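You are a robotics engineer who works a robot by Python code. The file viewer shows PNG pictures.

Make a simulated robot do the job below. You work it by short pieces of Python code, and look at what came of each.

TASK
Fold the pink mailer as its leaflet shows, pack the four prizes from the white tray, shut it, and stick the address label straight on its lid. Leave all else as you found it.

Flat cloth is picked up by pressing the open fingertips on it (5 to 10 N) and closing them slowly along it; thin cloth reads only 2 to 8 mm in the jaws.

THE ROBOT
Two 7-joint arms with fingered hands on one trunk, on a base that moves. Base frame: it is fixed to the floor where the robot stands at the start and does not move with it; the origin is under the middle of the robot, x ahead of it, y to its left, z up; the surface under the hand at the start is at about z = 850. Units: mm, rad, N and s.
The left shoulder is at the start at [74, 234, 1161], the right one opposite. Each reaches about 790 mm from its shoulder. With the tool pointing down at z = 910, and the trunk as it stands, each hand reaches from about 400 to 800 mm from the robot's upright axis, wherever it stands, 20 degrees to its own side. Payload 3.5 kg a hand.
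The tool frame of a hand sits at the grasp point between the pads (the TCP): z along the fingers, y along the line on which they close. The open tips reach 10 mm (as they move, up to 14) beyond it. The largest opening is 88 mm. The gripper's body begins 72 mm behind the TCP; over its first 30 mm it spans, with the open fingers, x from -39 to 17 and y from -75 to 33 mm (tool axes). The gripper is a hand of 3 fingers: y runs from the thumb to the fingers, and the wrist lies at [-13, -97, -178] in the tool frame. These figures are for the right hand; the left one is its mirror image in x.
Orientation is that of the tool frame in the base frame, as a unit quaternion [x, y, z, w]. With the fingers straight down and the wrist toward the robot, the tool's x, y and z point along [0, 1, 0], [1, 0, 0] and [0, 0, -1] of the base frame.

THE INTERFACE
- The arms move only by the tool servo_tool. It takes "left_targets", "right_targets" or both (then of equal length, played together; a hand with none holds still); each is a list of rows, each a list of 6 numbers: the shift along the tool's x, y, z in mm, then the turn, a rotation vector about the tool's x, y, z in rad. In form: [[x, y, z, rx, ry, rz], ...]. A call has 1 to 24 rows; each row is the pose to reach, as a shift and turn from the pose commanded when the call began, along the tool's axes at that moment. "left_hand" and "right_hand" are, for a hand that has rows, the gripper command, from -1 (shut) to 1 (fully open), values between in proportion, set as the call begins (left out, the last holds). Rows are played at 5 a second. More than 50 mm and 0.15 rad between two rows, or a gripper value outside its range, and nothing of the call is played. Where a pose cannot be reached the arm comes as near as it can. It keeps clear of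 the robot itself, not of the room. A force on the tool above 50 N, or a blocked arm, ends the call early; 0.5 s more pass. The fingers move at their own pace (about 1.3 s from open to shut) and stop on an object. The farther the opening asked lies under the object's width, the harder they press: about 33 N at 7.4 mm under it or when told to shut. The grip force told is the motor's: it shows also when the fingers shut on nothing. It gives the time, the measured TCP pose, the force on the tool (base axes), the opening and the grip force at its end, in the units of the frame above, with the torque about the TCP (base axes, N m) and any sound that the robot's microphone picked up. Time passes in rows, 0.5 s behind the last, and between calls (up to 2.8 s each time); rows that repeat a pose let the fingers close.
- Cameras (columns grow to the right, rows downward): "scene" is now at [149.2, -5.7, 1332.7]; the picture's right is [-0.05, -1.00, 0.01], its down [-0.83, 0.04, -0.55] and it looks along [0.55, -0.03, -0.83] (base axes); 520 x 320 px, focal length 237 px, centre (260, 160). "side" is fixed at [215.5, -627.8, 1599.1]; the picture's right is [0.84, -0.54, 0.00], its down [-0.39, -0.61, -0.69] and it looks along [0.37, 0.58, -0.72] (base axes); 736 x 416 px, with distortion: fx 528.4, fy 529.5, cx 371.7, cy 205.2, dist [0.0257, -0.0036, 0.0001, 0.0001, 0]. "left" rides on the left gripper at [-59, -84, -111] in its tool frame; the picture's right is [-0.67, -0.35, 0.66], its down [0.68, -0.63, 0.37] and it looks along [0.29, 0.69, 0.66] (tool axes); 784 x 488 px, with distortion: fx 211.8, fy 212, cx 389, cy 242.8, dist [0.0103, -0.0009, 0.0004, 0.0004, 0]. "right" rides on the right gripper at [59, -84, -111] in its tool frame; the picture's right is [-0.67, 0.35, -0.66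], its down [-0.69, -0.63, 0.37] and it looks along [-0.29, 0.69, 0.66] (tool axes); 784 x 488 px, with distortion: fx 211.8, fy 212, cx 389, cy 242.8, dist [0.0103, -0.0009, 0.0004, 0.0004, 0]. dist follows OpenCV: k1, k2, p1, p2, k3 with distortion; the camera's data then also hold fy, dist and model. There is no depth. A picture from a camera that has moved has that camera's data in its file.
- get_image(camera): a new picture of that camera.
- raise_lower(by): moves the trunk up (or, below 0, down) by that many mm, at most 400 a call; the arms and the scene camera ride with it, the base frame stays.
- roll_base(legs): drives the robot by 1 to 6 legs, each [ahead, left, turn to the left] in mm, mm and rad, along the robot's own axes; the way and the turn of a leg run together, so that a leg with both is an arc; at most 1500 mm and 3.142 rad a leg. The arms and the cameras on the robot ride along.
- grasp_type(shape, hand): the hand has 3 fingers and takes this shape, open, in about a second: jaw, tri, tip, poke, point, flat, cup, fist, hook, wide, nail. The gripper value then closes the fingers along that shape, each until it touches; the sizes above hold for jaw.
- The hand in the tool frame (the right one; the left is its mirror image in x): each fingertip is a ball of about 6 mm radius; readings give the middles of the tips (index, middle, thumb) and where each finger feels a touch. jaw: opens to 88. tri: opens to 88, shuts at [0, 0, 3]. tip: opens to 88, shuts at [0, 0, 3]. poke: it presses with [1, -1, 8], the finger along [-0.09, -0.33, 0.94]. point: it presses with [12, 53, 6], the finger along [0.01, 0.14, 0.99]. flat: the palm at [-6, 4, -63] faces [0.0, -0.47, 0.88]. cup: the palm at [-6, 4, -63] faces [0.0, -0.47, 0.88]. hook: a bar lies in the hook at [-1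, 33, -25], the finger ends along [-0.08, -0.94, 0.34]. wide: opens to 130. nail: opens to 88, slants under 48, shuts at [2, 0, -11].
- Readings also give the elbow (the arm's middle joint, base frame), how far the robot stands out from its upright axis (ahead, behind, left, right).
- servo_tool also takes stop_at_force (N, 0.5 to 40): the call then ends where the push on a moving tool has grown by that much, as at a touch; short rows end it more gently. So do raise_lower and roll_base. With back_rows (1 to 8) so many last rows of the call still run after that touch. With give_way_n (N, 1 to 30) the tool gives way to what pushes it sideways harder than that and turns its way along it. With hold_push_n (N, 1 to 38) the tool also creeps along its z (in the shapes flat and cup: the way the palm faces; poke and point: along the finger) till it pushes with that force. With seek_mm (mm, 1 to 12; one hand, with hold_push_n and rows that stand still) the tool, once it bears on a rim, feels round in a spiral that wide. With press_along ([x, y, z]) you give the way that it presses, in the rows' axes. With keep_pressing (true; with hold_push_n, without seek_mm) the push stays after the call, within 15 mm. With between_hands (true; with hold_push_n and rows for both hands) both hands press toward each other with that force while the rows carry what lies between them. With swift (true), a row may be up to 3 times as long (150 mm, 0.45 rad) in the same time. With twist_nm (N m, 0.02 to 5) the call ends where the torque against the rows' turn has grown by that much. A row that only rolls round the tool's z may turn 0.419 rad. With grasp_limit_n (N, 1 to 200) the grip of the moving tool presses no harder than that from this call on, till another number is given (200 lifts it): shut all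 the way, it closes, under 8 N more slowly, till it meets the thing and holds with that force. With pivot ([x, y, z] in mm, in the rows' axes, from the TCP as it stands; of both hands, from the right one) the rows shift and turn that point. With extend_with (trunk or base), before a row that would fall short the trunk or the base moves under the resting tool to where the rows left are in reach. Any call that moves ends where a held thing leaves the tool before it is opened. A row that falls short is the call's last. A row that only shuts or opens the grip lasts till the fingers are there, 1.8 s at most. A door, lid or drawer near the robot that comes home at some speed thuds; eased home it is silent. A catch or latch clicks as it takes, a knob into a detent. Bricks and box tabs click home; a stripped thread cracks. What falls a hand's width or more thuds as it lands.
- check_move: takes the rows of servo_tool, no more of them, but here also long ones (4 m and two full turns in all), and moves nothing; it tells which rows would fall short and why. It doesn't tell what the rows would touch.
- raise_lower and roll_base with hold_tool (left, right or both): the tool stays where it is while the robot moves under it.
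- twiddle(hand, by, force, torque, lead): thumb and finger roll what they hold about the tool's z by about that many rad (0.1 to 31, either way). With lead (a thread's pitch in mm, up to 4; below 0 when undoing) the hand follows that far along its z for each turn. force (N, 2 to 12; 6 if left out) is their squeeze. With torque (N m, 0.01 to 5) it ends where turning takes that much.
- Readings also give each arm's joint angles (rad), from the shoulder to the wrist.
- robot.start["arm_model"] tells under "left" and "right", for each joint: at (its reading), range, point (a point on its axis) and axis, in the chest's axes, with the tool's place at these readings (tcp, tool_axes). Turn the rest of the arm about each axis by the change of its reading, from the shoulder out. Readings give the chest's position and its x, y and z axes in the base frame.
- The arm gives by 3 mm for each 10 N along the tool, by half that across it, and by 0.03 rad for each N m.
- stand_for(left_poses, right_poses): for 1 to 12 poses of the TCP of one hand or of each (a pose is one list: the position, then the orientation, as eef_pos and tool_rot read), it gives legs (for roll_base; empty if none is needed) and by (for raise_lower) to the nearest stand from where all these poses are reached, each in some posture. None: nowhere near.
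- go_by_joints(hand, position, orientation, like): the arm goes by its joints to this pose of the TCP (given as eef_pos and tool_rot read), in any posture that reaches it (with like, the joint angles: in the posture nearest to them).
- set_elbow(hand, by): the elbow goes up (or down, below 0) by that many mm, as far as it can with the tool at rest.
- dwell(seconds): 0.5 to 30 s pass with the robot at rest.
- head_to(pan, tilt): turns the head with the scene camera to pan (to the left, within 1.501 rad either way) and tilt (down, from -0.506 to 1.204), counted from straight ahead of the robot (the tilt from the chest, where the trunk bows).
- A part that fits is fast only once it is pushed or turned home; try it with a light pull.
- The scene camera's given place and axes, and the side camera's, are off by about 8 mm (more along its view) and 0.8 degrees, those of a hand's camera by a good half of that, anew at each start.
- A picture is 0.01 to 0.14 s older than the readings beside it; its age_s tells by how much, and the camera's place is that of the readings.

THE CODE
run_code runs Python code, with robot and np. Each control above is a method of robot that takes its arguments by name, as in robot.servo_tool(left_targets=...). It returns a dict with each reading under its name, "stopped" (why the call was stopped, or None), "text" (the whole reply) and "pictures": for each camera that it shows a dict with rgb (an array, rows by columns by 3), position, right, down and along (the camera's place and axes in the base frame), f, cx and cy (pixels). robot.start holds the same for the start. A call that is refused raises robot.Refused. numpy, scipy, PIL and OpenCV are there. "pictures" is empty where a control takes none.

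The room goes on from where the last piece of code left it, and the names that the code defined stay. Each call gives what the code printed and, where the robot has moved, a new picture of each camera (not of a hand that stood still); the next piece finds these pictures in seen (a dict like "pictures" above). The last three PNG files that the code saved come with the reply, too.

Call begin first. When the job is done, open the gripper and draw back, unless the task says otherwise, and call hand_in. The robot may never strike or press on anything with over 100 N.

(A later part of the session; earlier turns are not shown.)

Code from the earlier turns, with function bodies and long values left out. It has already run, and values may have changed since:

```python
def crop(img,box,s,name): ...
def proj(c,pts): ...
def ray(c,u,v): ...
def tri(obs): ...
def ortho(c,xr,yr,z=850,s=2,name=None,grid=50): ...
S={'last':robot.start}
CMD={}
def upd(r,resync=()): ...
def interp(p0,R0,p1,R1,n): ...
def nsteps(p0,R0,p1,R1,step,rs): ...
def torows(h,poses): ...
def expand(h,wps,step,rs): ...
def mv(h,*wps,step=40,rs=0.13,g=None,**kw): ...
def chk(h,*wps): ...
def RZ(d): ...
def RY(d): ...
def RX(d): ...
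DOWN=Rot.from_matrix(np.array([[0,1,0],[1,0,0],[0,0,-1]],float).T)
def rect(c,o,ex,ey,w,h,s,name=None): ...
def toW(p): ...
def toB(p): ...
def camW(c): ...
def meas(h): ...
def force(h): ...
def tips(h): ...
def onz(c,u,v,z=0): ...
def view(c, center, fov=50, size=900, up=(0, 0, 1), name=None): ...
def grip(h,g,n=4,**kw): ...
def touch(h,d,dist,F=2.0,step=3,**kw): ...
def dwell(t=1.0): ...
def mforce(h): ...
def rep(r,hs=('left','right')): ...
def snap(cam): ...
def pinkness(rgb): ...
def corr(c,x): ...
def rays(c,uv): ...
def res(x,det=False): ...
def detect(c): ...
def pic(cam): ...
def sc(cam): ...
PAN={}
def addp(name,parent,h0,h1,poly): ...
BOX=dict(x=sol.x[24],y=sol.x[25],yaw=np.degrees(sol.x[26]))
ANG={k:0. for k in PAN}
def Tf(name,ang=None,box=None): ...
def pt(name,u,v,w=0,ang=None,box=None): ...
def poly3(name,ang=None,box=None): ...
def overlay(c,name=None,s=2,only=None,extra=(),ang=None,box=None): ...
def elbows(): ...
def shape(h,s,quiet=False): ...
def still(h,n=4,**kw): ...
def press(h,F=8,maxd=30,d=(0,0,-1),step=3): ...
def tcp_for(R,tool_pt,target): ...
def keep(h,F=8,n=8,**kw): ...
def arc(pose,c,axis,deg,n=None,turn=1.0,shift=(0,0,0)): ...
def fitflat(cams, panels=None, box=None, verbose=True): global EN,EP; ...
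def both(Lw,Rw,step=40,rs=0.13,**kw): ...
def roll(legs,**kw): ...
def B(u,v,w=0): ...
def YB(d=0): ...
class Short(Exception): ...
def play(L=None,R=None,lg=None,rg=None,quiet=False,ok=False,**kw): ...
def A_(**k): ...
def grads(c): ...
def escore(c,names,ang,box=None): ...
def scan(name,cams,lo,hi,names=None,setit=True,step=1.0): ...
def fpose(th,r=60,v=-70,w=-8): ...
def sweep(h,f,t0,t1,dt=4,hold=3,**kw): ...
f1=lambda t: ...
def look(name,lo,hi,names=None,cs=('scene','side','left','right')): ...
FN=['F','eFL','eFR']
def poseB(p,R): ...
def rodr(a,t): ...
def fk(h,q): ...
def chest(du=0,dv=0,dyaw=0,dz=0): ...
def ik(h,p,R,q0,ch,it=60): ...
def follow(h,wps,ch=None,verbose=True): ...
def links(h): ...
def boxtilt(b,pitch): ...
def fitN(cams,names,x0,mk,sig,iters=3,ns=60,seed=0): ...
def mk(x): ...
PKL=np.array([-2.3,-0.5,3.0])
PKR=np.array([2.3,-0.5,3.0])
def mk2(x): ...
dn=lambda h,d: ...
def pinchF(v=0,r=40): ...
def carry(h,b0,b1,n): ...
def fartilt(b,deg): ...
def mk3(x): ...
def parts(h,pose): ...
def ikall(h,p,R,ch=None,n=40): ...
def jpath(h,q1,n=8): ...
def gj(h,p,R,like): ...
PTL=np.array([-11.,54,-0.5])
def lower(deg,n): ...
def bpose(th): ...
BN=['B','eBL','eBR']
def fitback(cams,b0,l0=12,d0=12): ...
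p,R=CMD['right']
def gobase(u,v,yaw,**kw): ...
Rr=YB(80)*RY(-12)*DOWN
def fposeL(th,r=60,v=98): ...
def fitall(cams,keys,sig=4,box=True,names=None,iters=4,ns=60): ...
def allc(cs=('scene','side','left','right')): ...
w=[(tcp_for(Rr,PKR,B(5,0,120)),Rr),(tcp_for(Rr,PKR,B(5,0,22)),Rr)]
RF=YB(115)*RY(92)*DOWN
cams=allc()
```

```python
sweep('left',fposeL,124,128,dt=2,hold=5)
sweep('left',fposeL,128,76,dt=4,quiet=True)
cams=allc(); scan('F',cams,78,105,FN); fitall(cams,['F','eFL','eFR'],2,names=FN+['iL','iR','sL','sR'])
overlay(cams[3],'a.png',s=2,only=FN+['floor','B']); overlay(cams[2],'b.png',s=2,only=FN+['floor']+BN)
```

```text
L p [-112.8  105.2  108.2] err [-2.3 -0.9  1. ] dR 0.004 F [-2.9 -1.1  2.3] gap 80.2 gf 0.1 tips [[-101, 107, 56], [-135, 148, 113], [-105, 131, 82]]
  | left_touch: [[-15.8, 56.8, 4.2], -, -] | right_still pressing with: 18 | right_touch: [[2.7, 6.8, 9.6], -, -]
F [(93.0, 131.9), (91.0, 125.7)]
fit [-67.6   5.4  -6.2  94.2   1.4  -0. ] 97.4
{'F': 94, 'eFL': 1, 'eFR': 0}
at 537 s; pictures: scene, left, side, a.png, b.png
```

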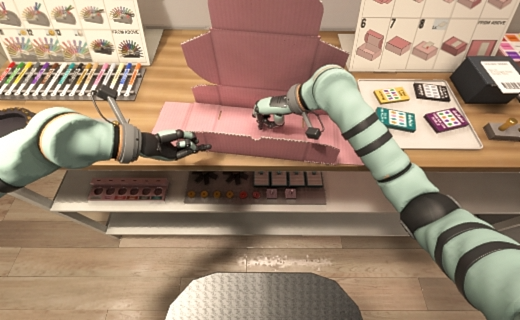

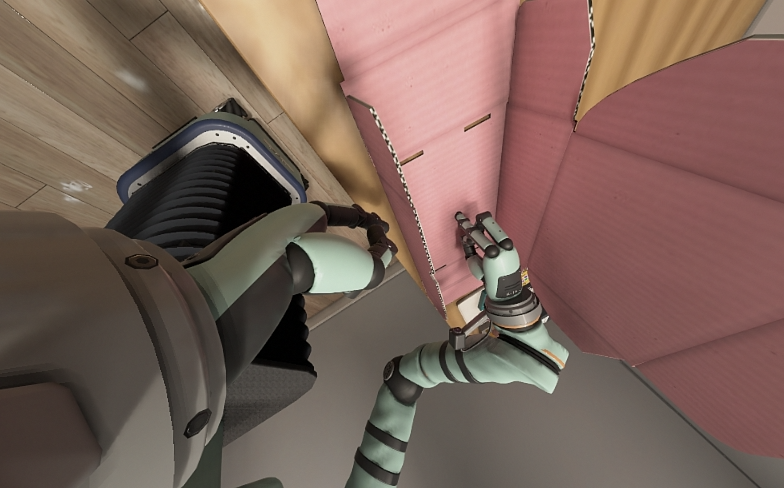

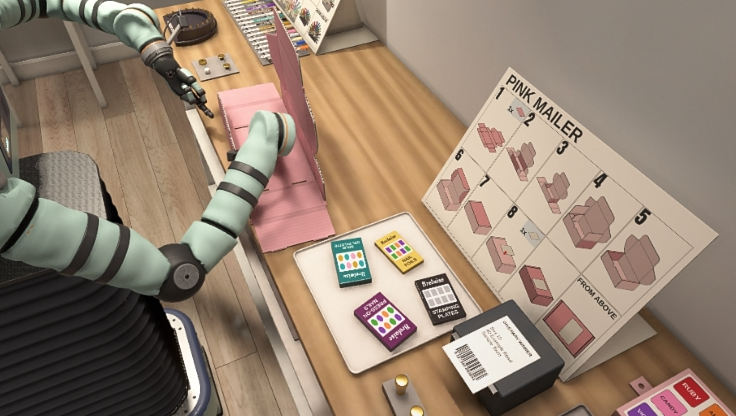

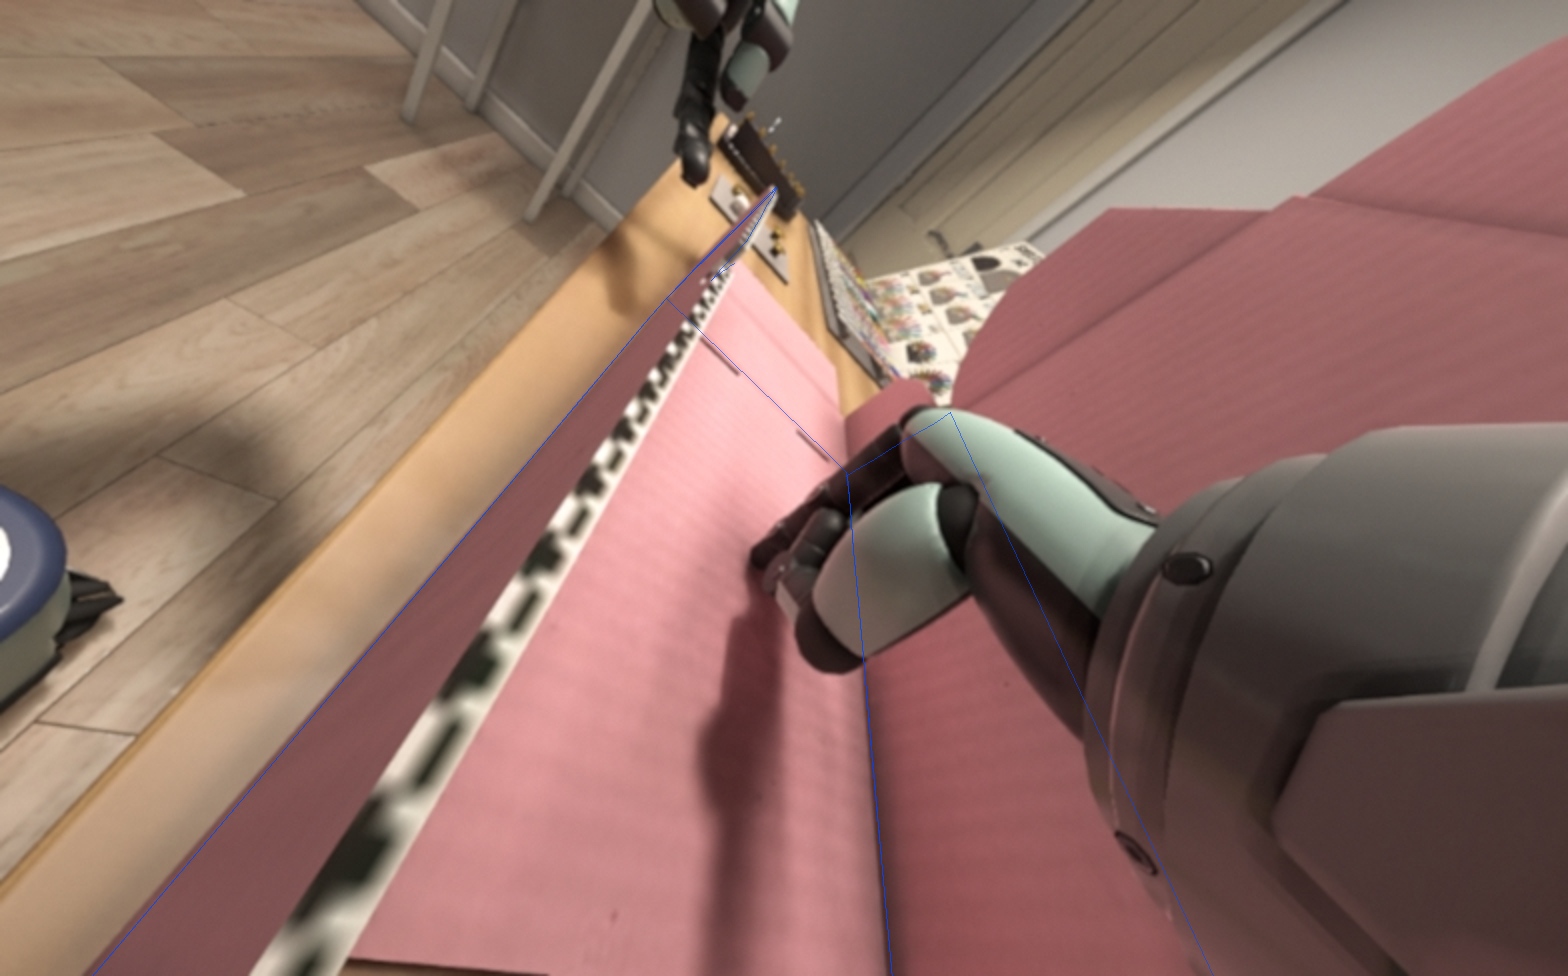

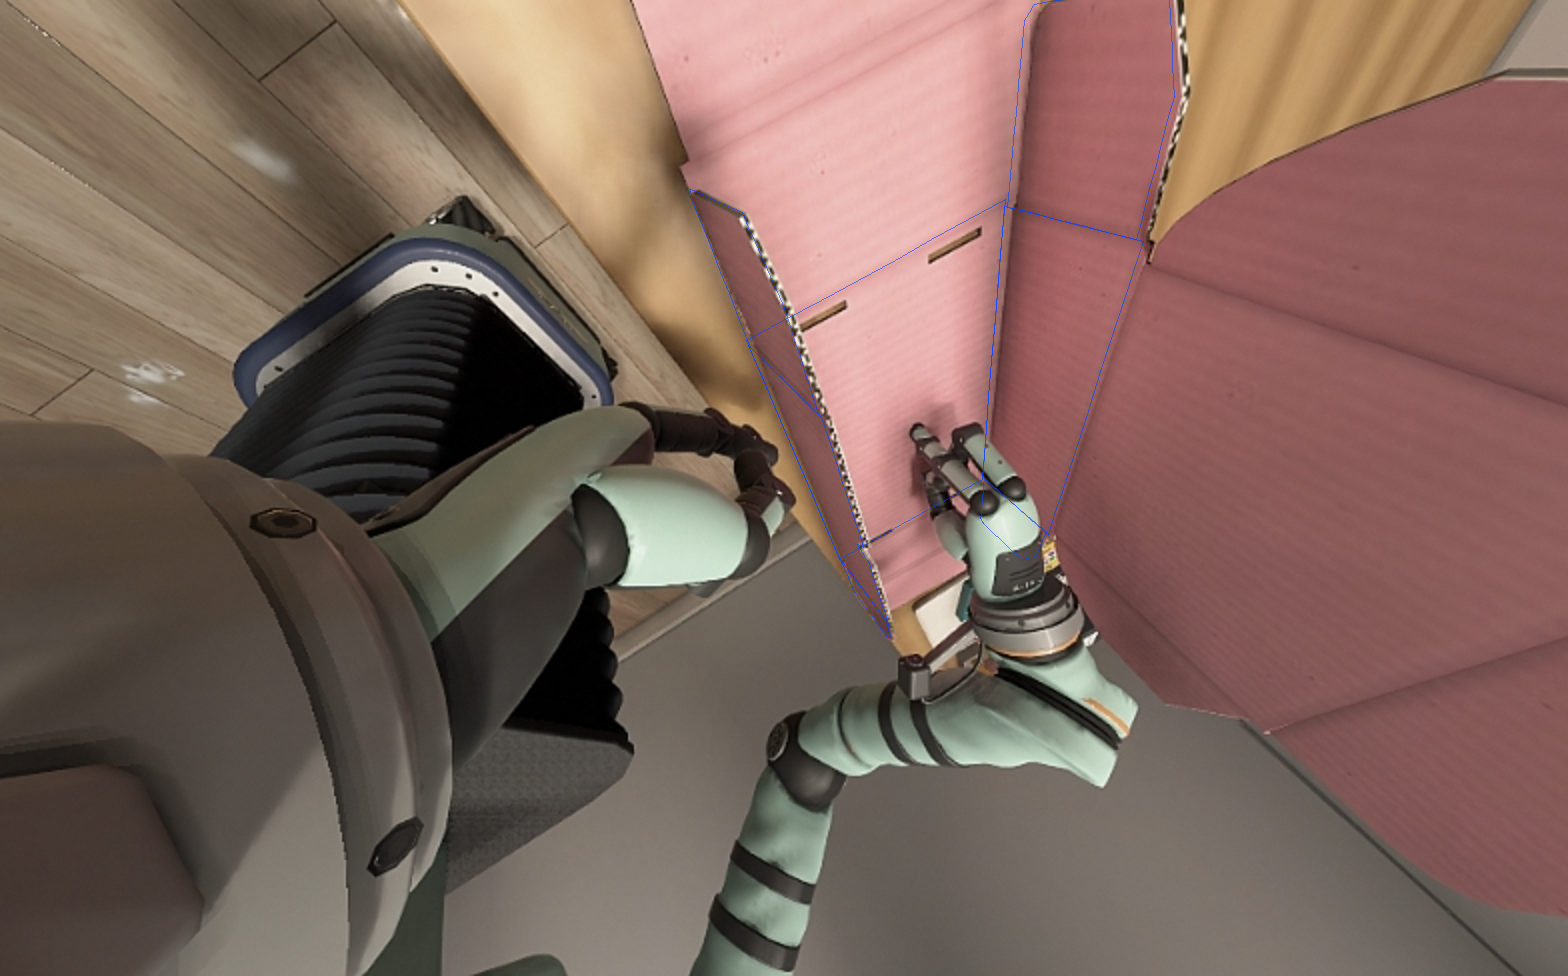

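```python
ANG.update(F=93,eFL=0,eFR=0)
def earL(name,th,r=56,z=22):
    sg=-1 if name=='eFL' else 1
    yaw=np.interp(th,[0,135],[105,80] if sg<0 else [86,100]); R=YB(yaw)*RY(92)*DOWN
    return tcp_for(R,PTL,pt(name,sg*(74+z),112+r,-7.5,A_(**{name:th,'F':91,'B':90}))),R
f=lambda t:earL('eFL',t)
follow('left',[f(-12),f(60),f(135)])
p,R=f(-14); mv('left',(CMD['left'][0]+[-12,40,0],None),(p,R),step=20)
sweep('left',f,-14,60,dt=5); cams=allc(); scan('eFL',cams,30,90)
sweep('left',f,60,132,dt=5,hold=5); cams=allc(); scan('eFL',cams,100,150); scan('F',cams,80,110,['F','eFR'])
overlay(cams[2],'b.png',s=2,only=FN+['floor']+BN)
sweep('left',f,132,70,dt=6); cams=allc(); scan('eFL',cams,70,125); scan('F',cams,80,110,['F','eFR'])
overlay(cams[2],'a.png',s=2,only=FN+['floor']+BN)
```

```text
l err 0 q [0.47, 1.29, -0.58, 1.98, -1.33, 0.96, -1.37] elbow [-427.  516.  213.] wrist [-193.  356.  168.]
  l err 0 q [0.79, 1.08, -0.74, 1.61, -1.37, 1.29, -1.66] elbow [-349.  471.  195.] wrist [-97. 337. 167.]
  l err 0 q [0.97, 0.91, -0.87, 1.48, -1.43, 1.46, -1.8] elbow [-299.  424.  191.] wrist [-59. 267. 167.]
L p [-154.9  180.    78.1] err [-0.1  1.2  0.8] dR 0.005 F [0.2 0.3 0.1] gap 0.0 gf 0.2 tips [[-143, 179, 25], [-170, 226, 83], [-143, 204, 52]]
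  | right_still pressing with: 18 | right_touch: [[3.2, 6.6, 8.2], -, -]
L p [-91.3 156.3  76.6] err [0.1 0.4 0.4] dR 0.008 F [-0.6  0.7 -0.5] gap 80.5 gf 0.1 tips [[-80, 154, 24], [-97, 204, 81], [-75, 178, 50]]
  | left_touch: [[-15.5, 56.9, 3.7], -, -] | right_still pressing with: 18 | right_touch: [[2.9, 7.0, 9.1], -, -]
eFL [(61.0, 140.7), (90.0, 62.7), (88.0, 62.6)]
L p [-95.6  90.7  76.7] err [ 0.3 -1.6  0.5] dR 0.008 F [0.7 0.6 0.2] gap 0.0 gf 0.1 tips [[-85, 86, 24], [-90, 139, 82], [-74, 108, 51]]
  | left_touch: [[-9.5, 55.2, 3.5], -, -] | right_still pressing with: 18 | right_touch: [[3.1, 7.0, 8.9], -, -]
eFL [(136.0, 127.0), (100.0, 48.1), (103.0, 42.1)]
F [(92.0, 122.5), (104.0, 70.4), (109.0, 68.7)]
L p [-88.2 147.1  76.1] err [-1.2 -0.4 -0. ] dR 0.005 F [-0.1  0.5  0. ] gap 0.0 gf 0.0 tips [[-76, 144, 23], [-92, 195, 81], [-71, 168, 50]]
  | right_still pressing with: 18 | right_touch: [[2.8, 6.9, 8.9], -, -]
eFL [(94.0, 136.9), (73.0, 63.3), (71.0, 62.7)]
F [(90.0, 122.9), (92.0, 120.7), (106.0, 69.5)]
at 551 s; pictures: scene, left, side, b.png, a.png
```

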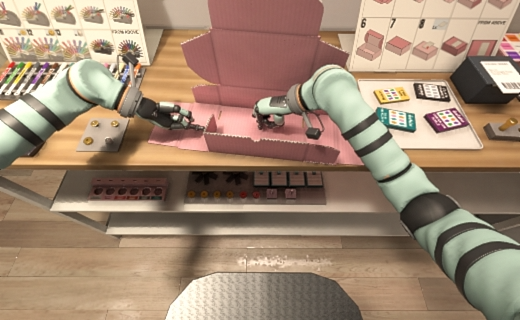

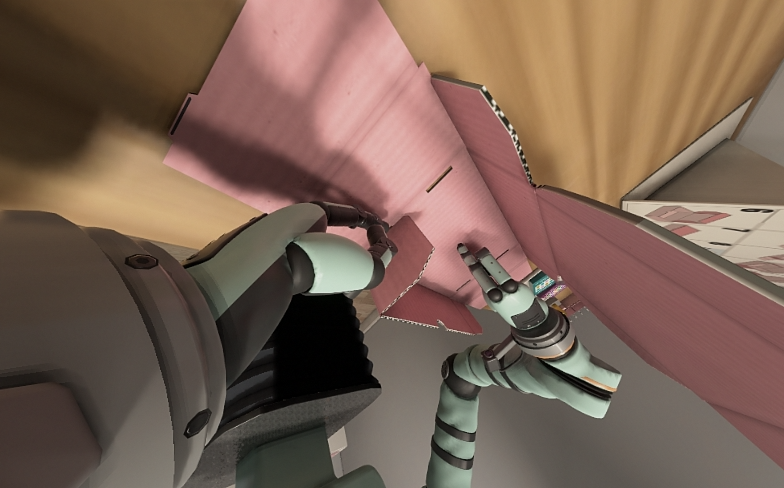

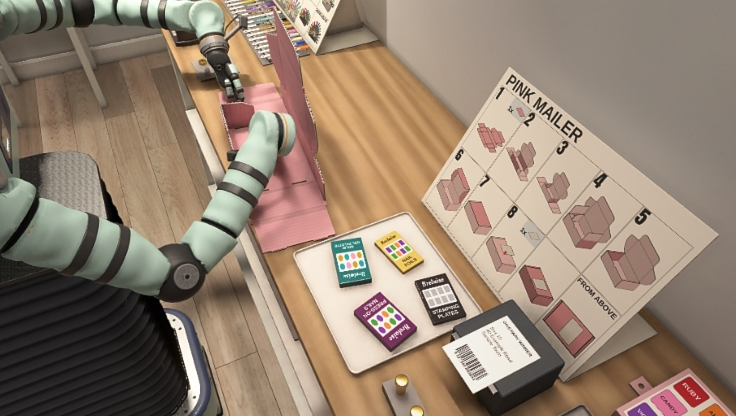

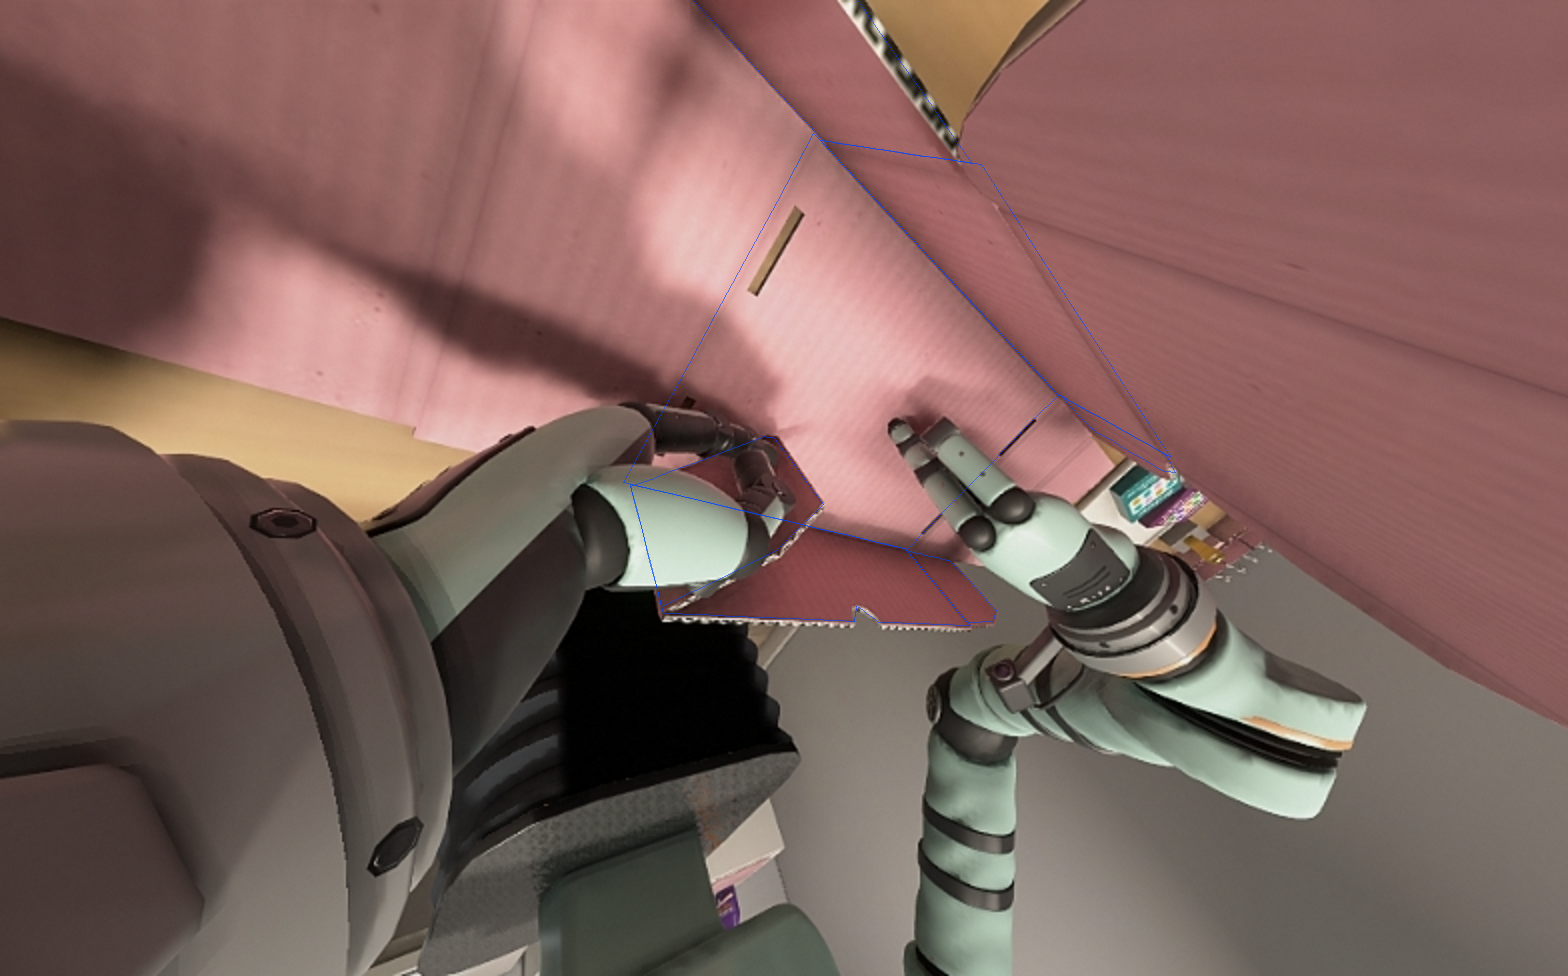

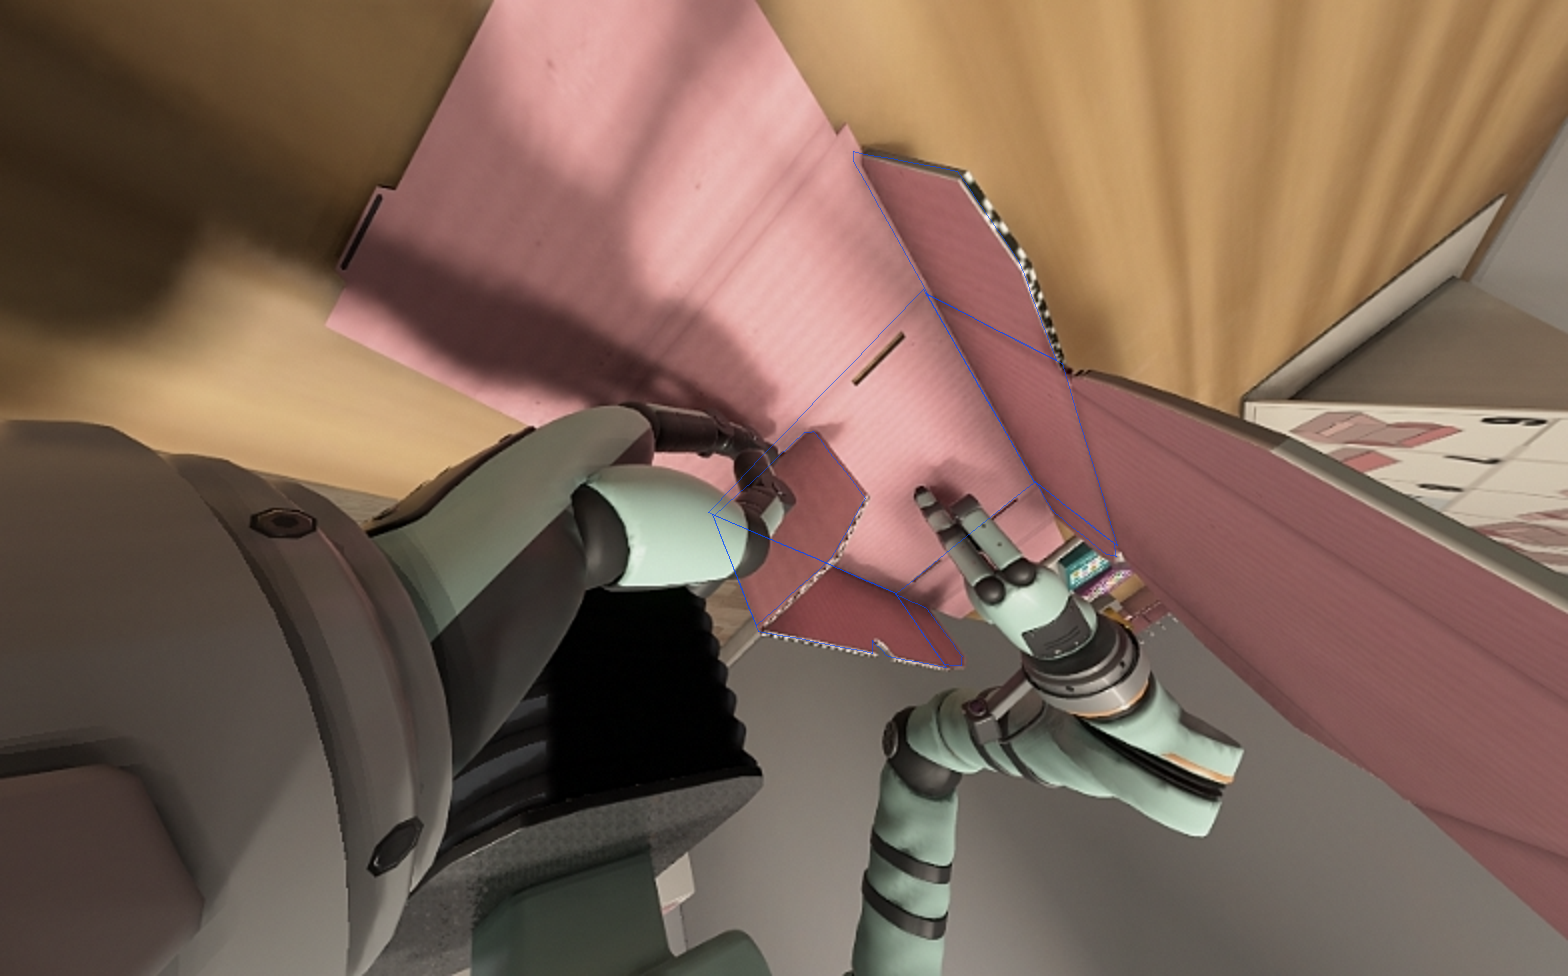

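```python
f=lambda t:earL('eBL',t)
p,R=f(-16); out=YB().apply([0,42,0])
w=[(tcp_for(R,PTL,B(-10,212,28)),R),(p+out+[0,0,4],R),(p,R)]
follow('left',w+[f(60),f(132)]); print(parts('left',w[1]))
mv('left',*w,step=25)
sweep('left',f,-16,60,dt=5); cams=allc(); scan('eBL',cams,30,90); scan('B',cams,80,110,['B','eBR','lid','tuck'],setit=False)
sweep('left',f,60,131,dt=5,hold=5); cams=allc(); scan('eBL',cams,100,150)
sweep('left',f,131,70,dt=6); cams=allc(); scan('eBL',cams,70,125); fitall(cams,['F','B','lid','eFL','eBL','dL'],2)
overlay(cams[2],'a.png',s=2)
```

```text
l err 0 q [0.92, 1.06, -0.8, 1.24, -1.39, 1.69, -2.11] elbow [-324.  458.  213.] wrist [-45. 401. 173.]
  l err 9 q [1.36, 0.6, -1.15, 0.19, -1.44, 2.06, -2.63] elbow [-223.  310.  240.] wrist [ 48. 381. 175.]
  l err 0 q [1.37, 0.53, -1.14, 0.19, -1.43, 2.02, -2.58] elbow [-219.  289.  236.] wrist [ 55. 341. 168.]
  l err 60 q [1.35, 0.46, -1.07, 0.07, -1.6, 2.24, -2.76] elbow [-220.  273.  225.] wrist [ 46. 340. 141.]
  l err 87 q [1.37, 0.34, -0.81, 0.07, -1.73, 2.08, -2.55] elbow [-217.  238.  225.] wrist [ 52. 271. 132.]
{'cam': array([118., 304., 161.]), 'flange': array([ 54., 337., 133.]), 'wrist': array([ 60., 383., 172.]), 'knuckle': array([ 53., 271.,  46.])}
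L p [ 30.4 205.5  79.5] err [-5.2 44.5  2.5] dR 0.005 F [ 0.4  0.8 -0.7] gap 0.0 gf 0.0 tips [[42, 201, 26], [31, 254, 84], [50, 224, 53]]
  | left hand out of reach, approached as far as the arm can: row 9 (row 9: the arm is stretched; short by 11.0 mm and 0.0 rad) | right_still pressing with: 18 | right_touch: [[4.4, 6.3, 8.3], -, -]
Traceback (most recent call last):
  File "code61", line 6, in <module>
    mv('left',*w,step=25)
    ~~^^^^^^^^^^^^^^^^^^^
  File "code3", line 53, in mv
    return play(L=ps,lg=g,**kw) if h=='left' else play(R=ps,rg=g,**kw)
           ~~~~^^^^^^^^^^^^^^^^
  File "code25", line 9, in play
    raise Short(str(r['stopped']))
Short: None
at 553 s; pictures: scene, left, side
```

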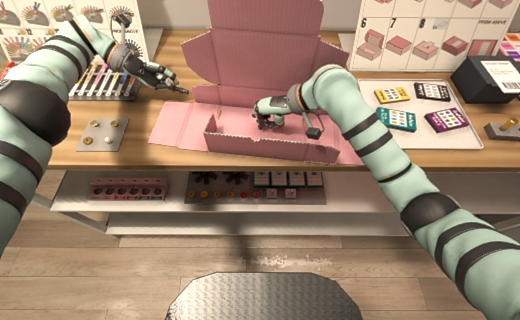

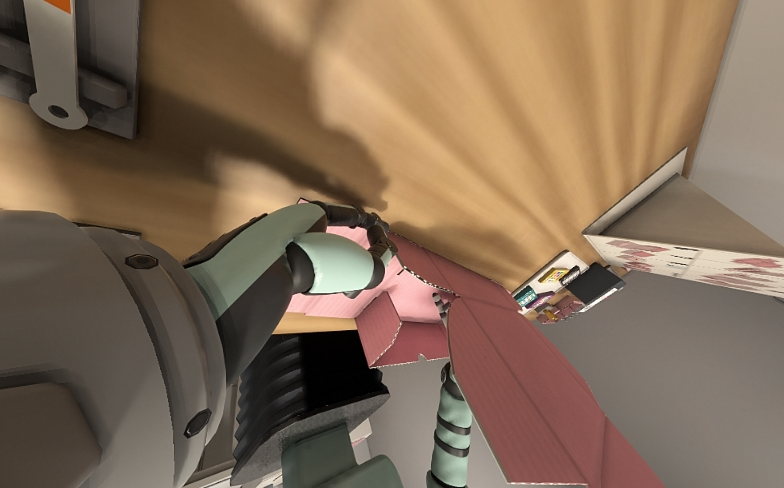

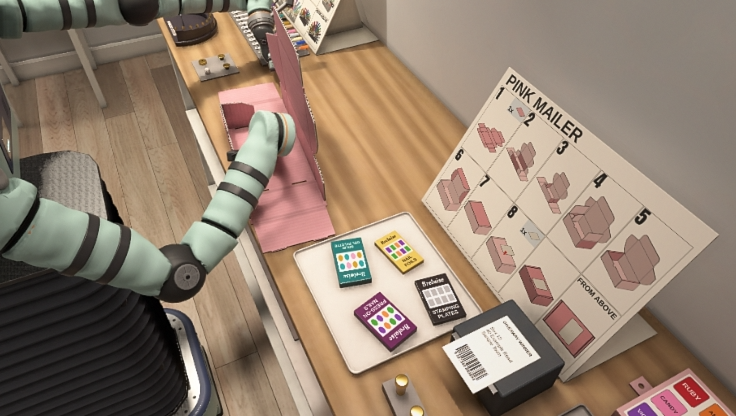

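```python
p,R=CMD['left']; mv('left',(p+[-25,8,0],R),quiet=True)
p,R=CMD['right']; mv('right',(p+[0,0,12],R),step=6,quiet=True)
gobase(-530,0,0,hold_tool='both')
mv('right',(tcp_for(Rr,PKR,B(0,0,18)),Rr),quiet=True); touch('right',[0,0,-1],25,F=2,step=2,quiet=True); keep('right',18,press_along=dn('right',[0,0,-1]))
print([ (f(t)[0]+f(t)[1].apply(PTL)).round().tolist() for t in (-16,0,60,132)])
p,R=f(-16); w=[(p+out+[0,0,4],R),(p,R)]
e=follow('left',w+[f(60),f(132)]); assert max(e)<2
mv('left',*w,step=25)
sweep('left',f,-16,60,dt=5); cams=allc(); scan('eBL',cams,30,90); scan('B',cams,80,110,['B','eBR','lid','tuck'],setit=False)
sweep('left',f,60,131,dt=5,hold=5); cams=allc(); scan('eBL',cams,100,150)
sweep('left',f,131,70,dt=6); cams=allc(); scan('eBL',cams,70,125); fitall(cams,['F','B','lid','eFL','eBL','dL'],2)
overlay(cams[2],'a.png',s=2)
```

```text
base [-531.9    2.6] -0.0 None
R p [-65.5   3.1   9.6] err [-0.3 -0.2 -1.7] dR 0.004 F [ 0.9 -1.  16.6] gap 0.2 gf 0.1 tips [[-68, 3, 7], [-61, -10, 46], [-73, -5, 42]]
  | right_still pressing with: 18 | right_touch: [[4.1, 3.0, 8.3], -, -]
[[46.0, 158.0, 23.0], [32.0, 164.0, 23.0], [-23.0, 148.0, 23.0], [-32.0, 82.0, 23.0]]
  l err 0 q [1.11, 0.88, -0.89, 0.89, -1.45, 1.8, -2.24] elbow [-223.  407.  216.] wrist [ 60. 383. 172.]
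  l err 0 q [1.09, 0.84, -0.87, 1.0, -1.45, 1.69, -2.09] elbow [-223.  401.  206.] wrist [ 55. 341. 168.]
  l err 0 q [0.81, 1.03, -0.72, 1.55, -1.42, 1.36, -1.68] elbow [-289.  461.  188.] wrist [-33. 331. 168.]
  l err 0 q [0.8, 0.96, -0.74, 1.75, -1.57, 1.09, -1.25] elbow [-285.  449.  170.] wrist [-66. 263. 168.]
L p [ 34.6 161.2  77.7] err [-1.   0.2  0.7] dR 0.004 F [ 1.5  0.9 -0.5] gap 0.0 gf 0.1 tips [[46, 157, 24], [36, 209, 82], [54, 180, 52]]
  | right_still pressing with: 18 | right_touch: [[4.6, 3.5, 8.9], -, -]
L p [-34.1 149.9  77.9] err [-0.5 -0.1  0.9] dR 0.007 F [0.2 0.7 0. ] gap 0.0 gf 0.1 tips [[-22, 147, 25], [-39, 198, 83], [-17, 171, 52]]
  | left_touch: [[-9.0, 55.6, 3.9], -, -] | right_still pressing with: 18 | right_touch: [[5.5, -8.2, 5.3], -, -]
eBL [(66.0, 120.5), (76.0, 102.5), (87.0, 69.3)]
B [(88.0, 75.8), (108.0, 45.1), (97.0, 44.4)]
L p [-44.5  83.1  76.8] err [-1.2 -0.5 -0.2] dR 0.002 F [-0.2  0.6  0.2] gap 0.0 gf 0.1 tips [[-32, 82, 24], [-55, 130, 82], [-30, 106, 51]]
  | left_touch: [[-16.5, 57.5, 4.0], -, -] | right_still pressing with: 18 | right_touch: [[5.7, -7.2, 6.1], -, -]
eBL [(135.0, 111.3), (133.0, 110.1), (125.0, 82.2)]
L p [-42.4 141.5  77.4] err [-2.6 -0.6  0.4] dR 0.005 F [ 0.1 -0.1  0. ] gap 80.6 gf 0.1 tips [[-32, 139, 25], [-48, 189, 82], [-26, 163, 51]]
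  | right_still pressing with: 18 | right_touch: [[5.6, -6.8, 6.4], -, -]
eBL [(95.0, 121.9), (80.0, 63.0), (74.0, 61.7)]
fit [-69.5   3.7  -6.7  91.2  85.9   4.   92.2  95.3  14.8] 89.1
{'F': 91, 'B': 86, 'lid': 4, 'eFL': 92, 'eBL': 95, 'dL': 15}
at 575 s; pictures: scene, right, left, side, a.png
```

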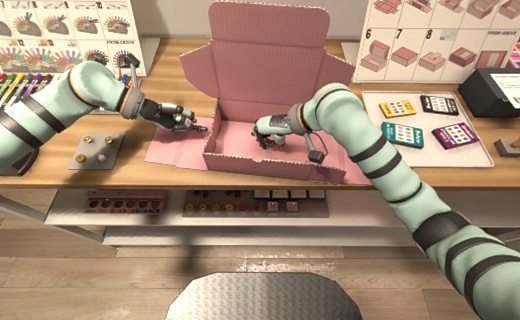

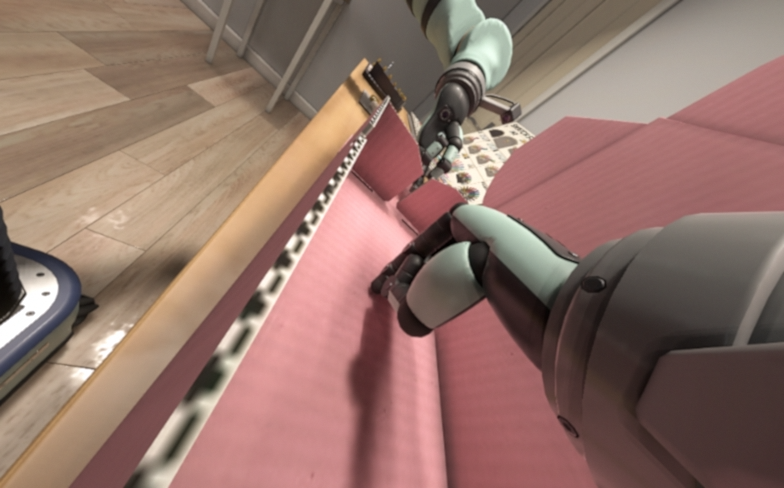

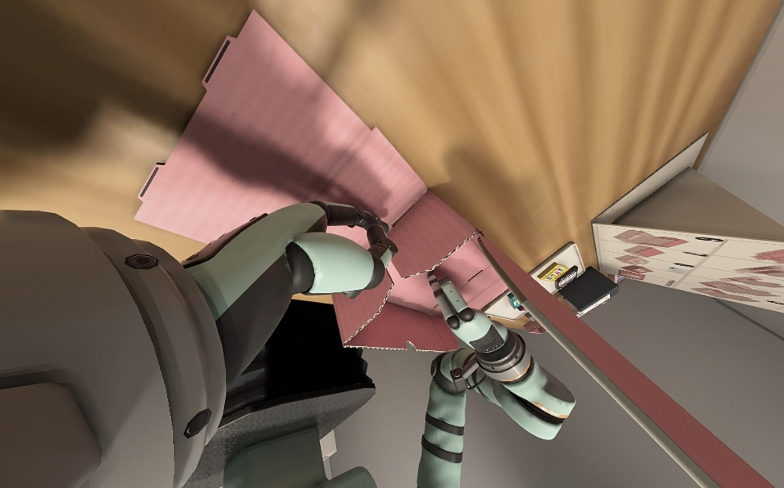

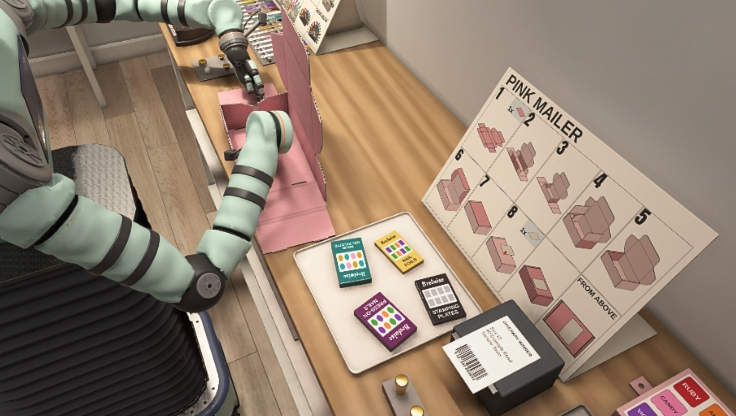

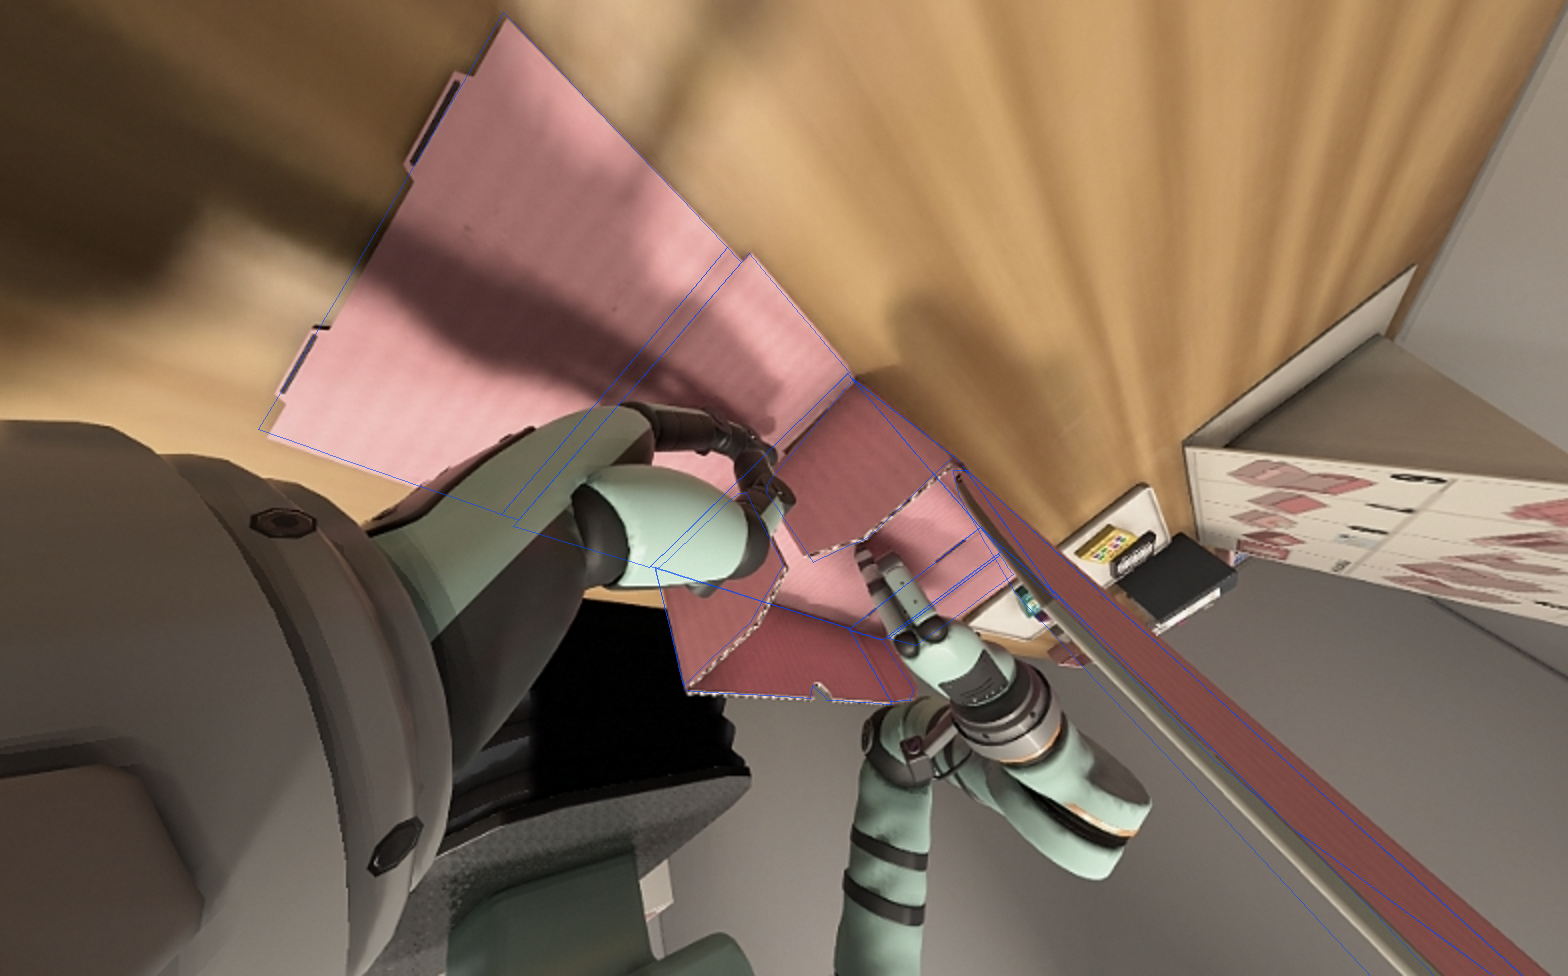

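```python
p,R=CMD['left']; mv('left',(p+[-5,70,10],R),([-70,290,250],RZ(105)*RY(98)*DOWN),quiet=True)
p,R=CMD['right']; mv('right',(p+[0,0,130],R),([-110,-250,200],RZ(50)*DOWN),([-70,-290,240],RZ(55)*RY(-40)*DOWN),step=30,quiet=True)
elbows()
RUR=RZ(-105)*RY(98)*DOWN
oR=ikall('right',[-70,-290,250],RUR,n=30)
qR,_,_=ik('right',np.array([-70,-290,250.]),RUR,S['last']['left_joint angles'],chest()); print(qR.round(2).tolist()); jpath('right',qR)
RLn=RZ(-55)*RY(-30)*DOWN
qL,_,_=ik('left',np.array([-70,290,240.]),RLn,S['last']['right_joint angles'],chest()); print(qL.round(2).tolist()); jpath('left',qL)
```

```text
elbows [-408.   539.4  304.4] [-366.8 -443.7  101.2] jL [0.349, 1.59, -0.126, 1.81, -0.939, 1.278, -1.545] jR [0.422, 0.75, 0.478, 1.993, 2.194, -1.623, -0.033]
  m 0.73 [0.38, 1.27, 0.11, 1.78, -1.39, 1.58, -1.41] elbow [-395. -521.  220.] wrist [-131. -470.  321.]
  m 0.73 [0.4, 1.17, 0.18, 1.79, -1.54, 1.7, -1.4] elbow [-386. -510.  194.] wrist [-131. -470.  321.]
  m 0.73 [0.42, 1.12, 0.21, 1.79, -1.6, 1.75, -1.4] elbow [-381. -504.  183.] wrist [-131. -470.  321.]
  m 0.72 [0.4, 1.58, -0.18, 1.79, -0.94, 1.29, -1.56] elbow [-411. -534.  303.] wrist [-132. -469.  322.]
  m 0.72 [0.48, 0.94, 0.33, 1.79, -1.87, 2.0, -1.44] elbow [-359. -476.  146.] wrist [-131. -470.  321.]
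  m 0.72 [0.48, 0.93, 0.34, 1.79, -1.89, 2.02, -1.44] elbow [-357. -474.  144.] wrist [-131. -470.  321.]
[0.4, 1.57, -0.16, 1.79, -0.96, 1.3, -1.55]
  tcp [ -73. -288.  234.] elbow [-367. -444.  100.] wrist [-171. -449.  310.] cam [-199. -365.  267.]
  tcp [  -9. -330.  248.] elbow [-370. -463.  121.] wrist [-161. -444.  317.] cam [-155. -364.  259.]
  tcp [  37. -381.  281.] elbow [-374. -481.  143.] wrist [-152. -440.  322.] cam [-112. -381.  254.]
  tcp [  57. -415.  334.] elbow [-379. -496.  167.] wrist [-145. -439.  324.] cam [ -75. -411.  259.]
  tcp [  52. -413.  389.] elbow [-384. -508.  192.] wrist [-138. -439.  324.] cam [ -50. -440.  281.]
  tcp [  32. -373.  418.] elbow [-390. -519.  218.] wrist [-134. -442.  324.] cam [ -37. -454.  310.]
  tcp [   4. -318.  400.] elbow [-396. -526.  245.] wrist [-131. -448.  322.] cam [ -33. -449.  333.]
  tcp [ -30. -282.  336.] elbow [-403. -532.  272.] wrist [-130. -458.  321.] cam [ -36. -433.  337.]
  tcp [ -70. -290.  250.] elbow [-410. -534.  300.] wrist [-131. -469.  321.] cam [ -45. -422.  318.]
[0.48, 0.9, 0.4, 1.98, 2.2, -1.67, 0.09]
  tcp [-72. 289. 250.] elbow [-411.  538.  302.] wrist [-133.  469.  321.] cam [-46. 422. 318.]
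  tcp [-29. 284. 336.] elbow [-404.  537.  280.] wrist [-131.  459.  325.] cam [-37. 435. 338.]
  tcp [  7. 320. 400.] elbow [-397.  533.  257.] wrist [-132.  450.  329.] cam [-33. 451. 337.]
  tcp [ 36. 373. 420.] elbow [-390.  528.  235.] wrist [-134.  444.  334.] cam [-37. 455. 316.]
  tcp [ 56. 410. 393.] elbow [-383.  520.  214.] wrist [-137.  439.  338.] cam [-50. 441. 291.]
  tcp [ 60. 412. 341.] elbow [-375.  511.  193.] wrist [-141.  437.  342.] cam [-75. 411. 273.]
  tcp [ 40. 379. 289.] elbow [-368.  500.  173.] wrist [-146.  436.  345.] cam [-110.  381.  271.]
  tcp [ -6. 330. 254.] elbow [-360.  487.  155.] wrist [-152.  437.  346.] cam [-151.  362.  281.]
  tcp [-70. 290. 240.] elbow [-353.  473.  137.] wrist [-159.  439.  345.] cam [-192.  361.  294.]
at 582 s; pictures: scene, right, left, side
```

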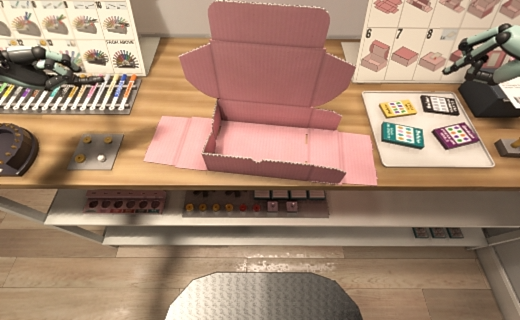

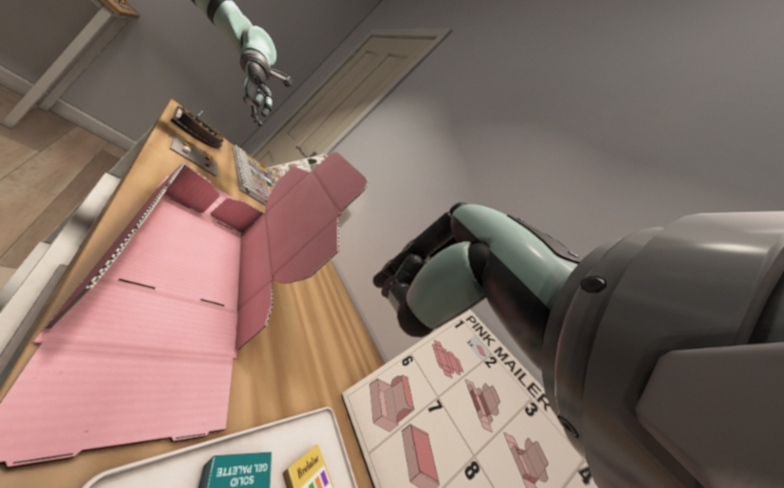

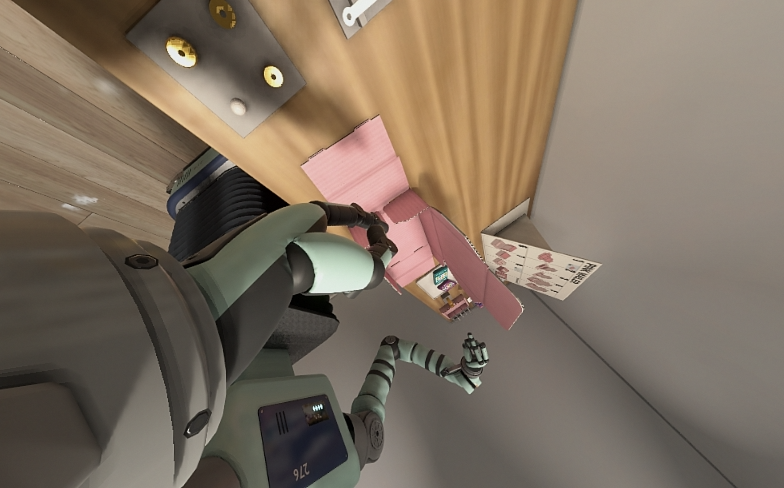

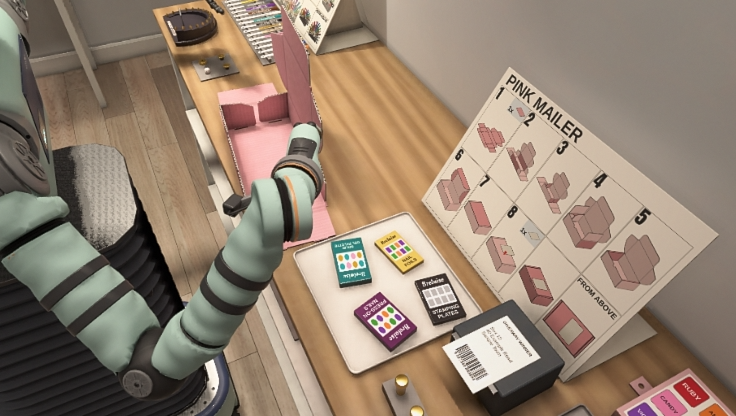

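```python
QUP=[0.38,1.27,0.11,1.78,-1.39,1.58,-1.41]; QDN=[0.48,0.9,0.4,1.98,2.2,-1.67,0.09]
gj('left',[-70,290,240],RLn,QDN); gj('right',[-70,-290,250],RUR,QUP)
shape('left','poke',1); shape('right','point',1); dwell(1); print(S['last']['right_fingertips'])
PTR=np.array([11.,54,-0.5])
def hold(h,u,v,yaw,pitch=-8,F=15,z0=125):
    R=YB(yaw)*RY(pitch)*DOWN; K=PKL if h=='left' else PKR
    mv(h,(tcp_for(R,K,B(u,v,z0)),R),(tcp_for(R,K,B(u,v,20)),R),step=30,quiet=True)
    touch(h,[0,0,-1],25,F=2,step=2,quiet=True); keep(h,F,press_along=dn(h,[0,0,-1]))
mv('left',([-90,130,170],RZ(-70)*RY(-10)*DOWN),quiet=True)
cams=allc(); fitall(cams,['F','B','lid','eFR','eBR','dR'],2)
hold('left',0,-5,-72)
def earR(name,th,r=56,z=22):
    sg=-1 if name=='eFR' else 1
    yaw=-np.interp(th,[0,135],[105,80] if sg<0 else [86,100]); R=YB(yaw)*RY(92)*DOWN
    return tcp_for(R,PTR,pt(name,sg*(74+z),-112-r,-7.5,A_(**{name:th,'F':91,'B':89}))),R
f=lambda t:earR('eFR',t)
p,R=f(-16); w=[(p+[0,-30,100],R),(p,R)]
e=follow('right',w+[f(60),f(132)]); print(parts('right',w[1]))
```

```text
L p [-69.1 288.7 238.5] err [0. 0. 0.] dR 0.000 F [-0.6 -0.2 -0.3] gap 80.6 gf 0.2 tips [[-52, 245, 266], [-80, 317, 276], [-76, 271, 271]]
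elbows [-420.5  539.1  273.4] [-362.5 -444.6   96.6] jL [0.23, 1.491, 0.171, 1.976, 2.475, -0.946, -0.422] jR [0.433, 0.757, 0.485, 1.997, 2.199, -1.628, -0.019]
R p [ -70.  -290.3  250.3] err [0. 0. 0.] dR 0.000 F [0.4 0.  0.4] gap 0.2 gf 0.1 tips [[-68, -289, 252], [-88, -325, 248], [-74, -325, 248]]
elbows [-417.   538.6  269.6] [-412.9 -535.2  310.2] jL [0.237, 1.478, 0.169, 1.972, 2.464, -0.958, -0.41] jR [0.394, 1.62, -0.18, 1.799, -0.897, 1.279, -1.578]
[[10.8, 52.4, -0.5], [-6.7, -6.4, -47.5], [14.6, 26.1, -21.8]]
fit [-69.5   4.8  -6.5  91.4  84.7   4.1   2.5   2.2   2.9] 123.5
{'F': 91, 'B': 85, 'lid': 4, 'eFR': 2, 'eBR': 2, 'dR': 3}
L p [-67.9   0.   10.9] err [ 0.6 -0.3 -0.7] dR 0.009 F [ 0.9 -0.6 13.9] gap 0.1 gf 0.0 tips [[-70, 0, 8], [-61, 10, 49], [-74, 6, 44]]
  | left_still pressing with: 15 | left_touch: [[-4.2, 2.3, 8.6], -, -]
  r err 0 q [-0.8, 1.88, 0.65, 2.47, -0.86, 0.37, -1.08] elbow [-456. -526.  384.] wrist [-272. -338.  268.]
  r err 20 q [-1.11, 2.32, 0.59, 2.33, 1.0, 0.25, -2.96] elbow [-343. -476.  407.] wrist [-255. -317.  185.]
  r err 13 q [-1.11, 2.53, 0.62, 2.05, 0.64, 0.49, -2.69] elbow [-296. -436.  413.] wrist [-177. -315.  181.]
  r err 59 q [-1.11, 2.53, 0.81, 2.04, 0.16, 0.45, -2.22] elbow [-295. -432.  416.] wrist [-155. -279.  217.]
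{'cam': array([-181., -272.,  157.]), 'flange': array([-253., -266.,  130.]), 'wrist': array([-273., -308.,  168.]), 'knuckle': array([-220., -209.,   42.])}
at 602 s; pictures: scene, right, left, side
```

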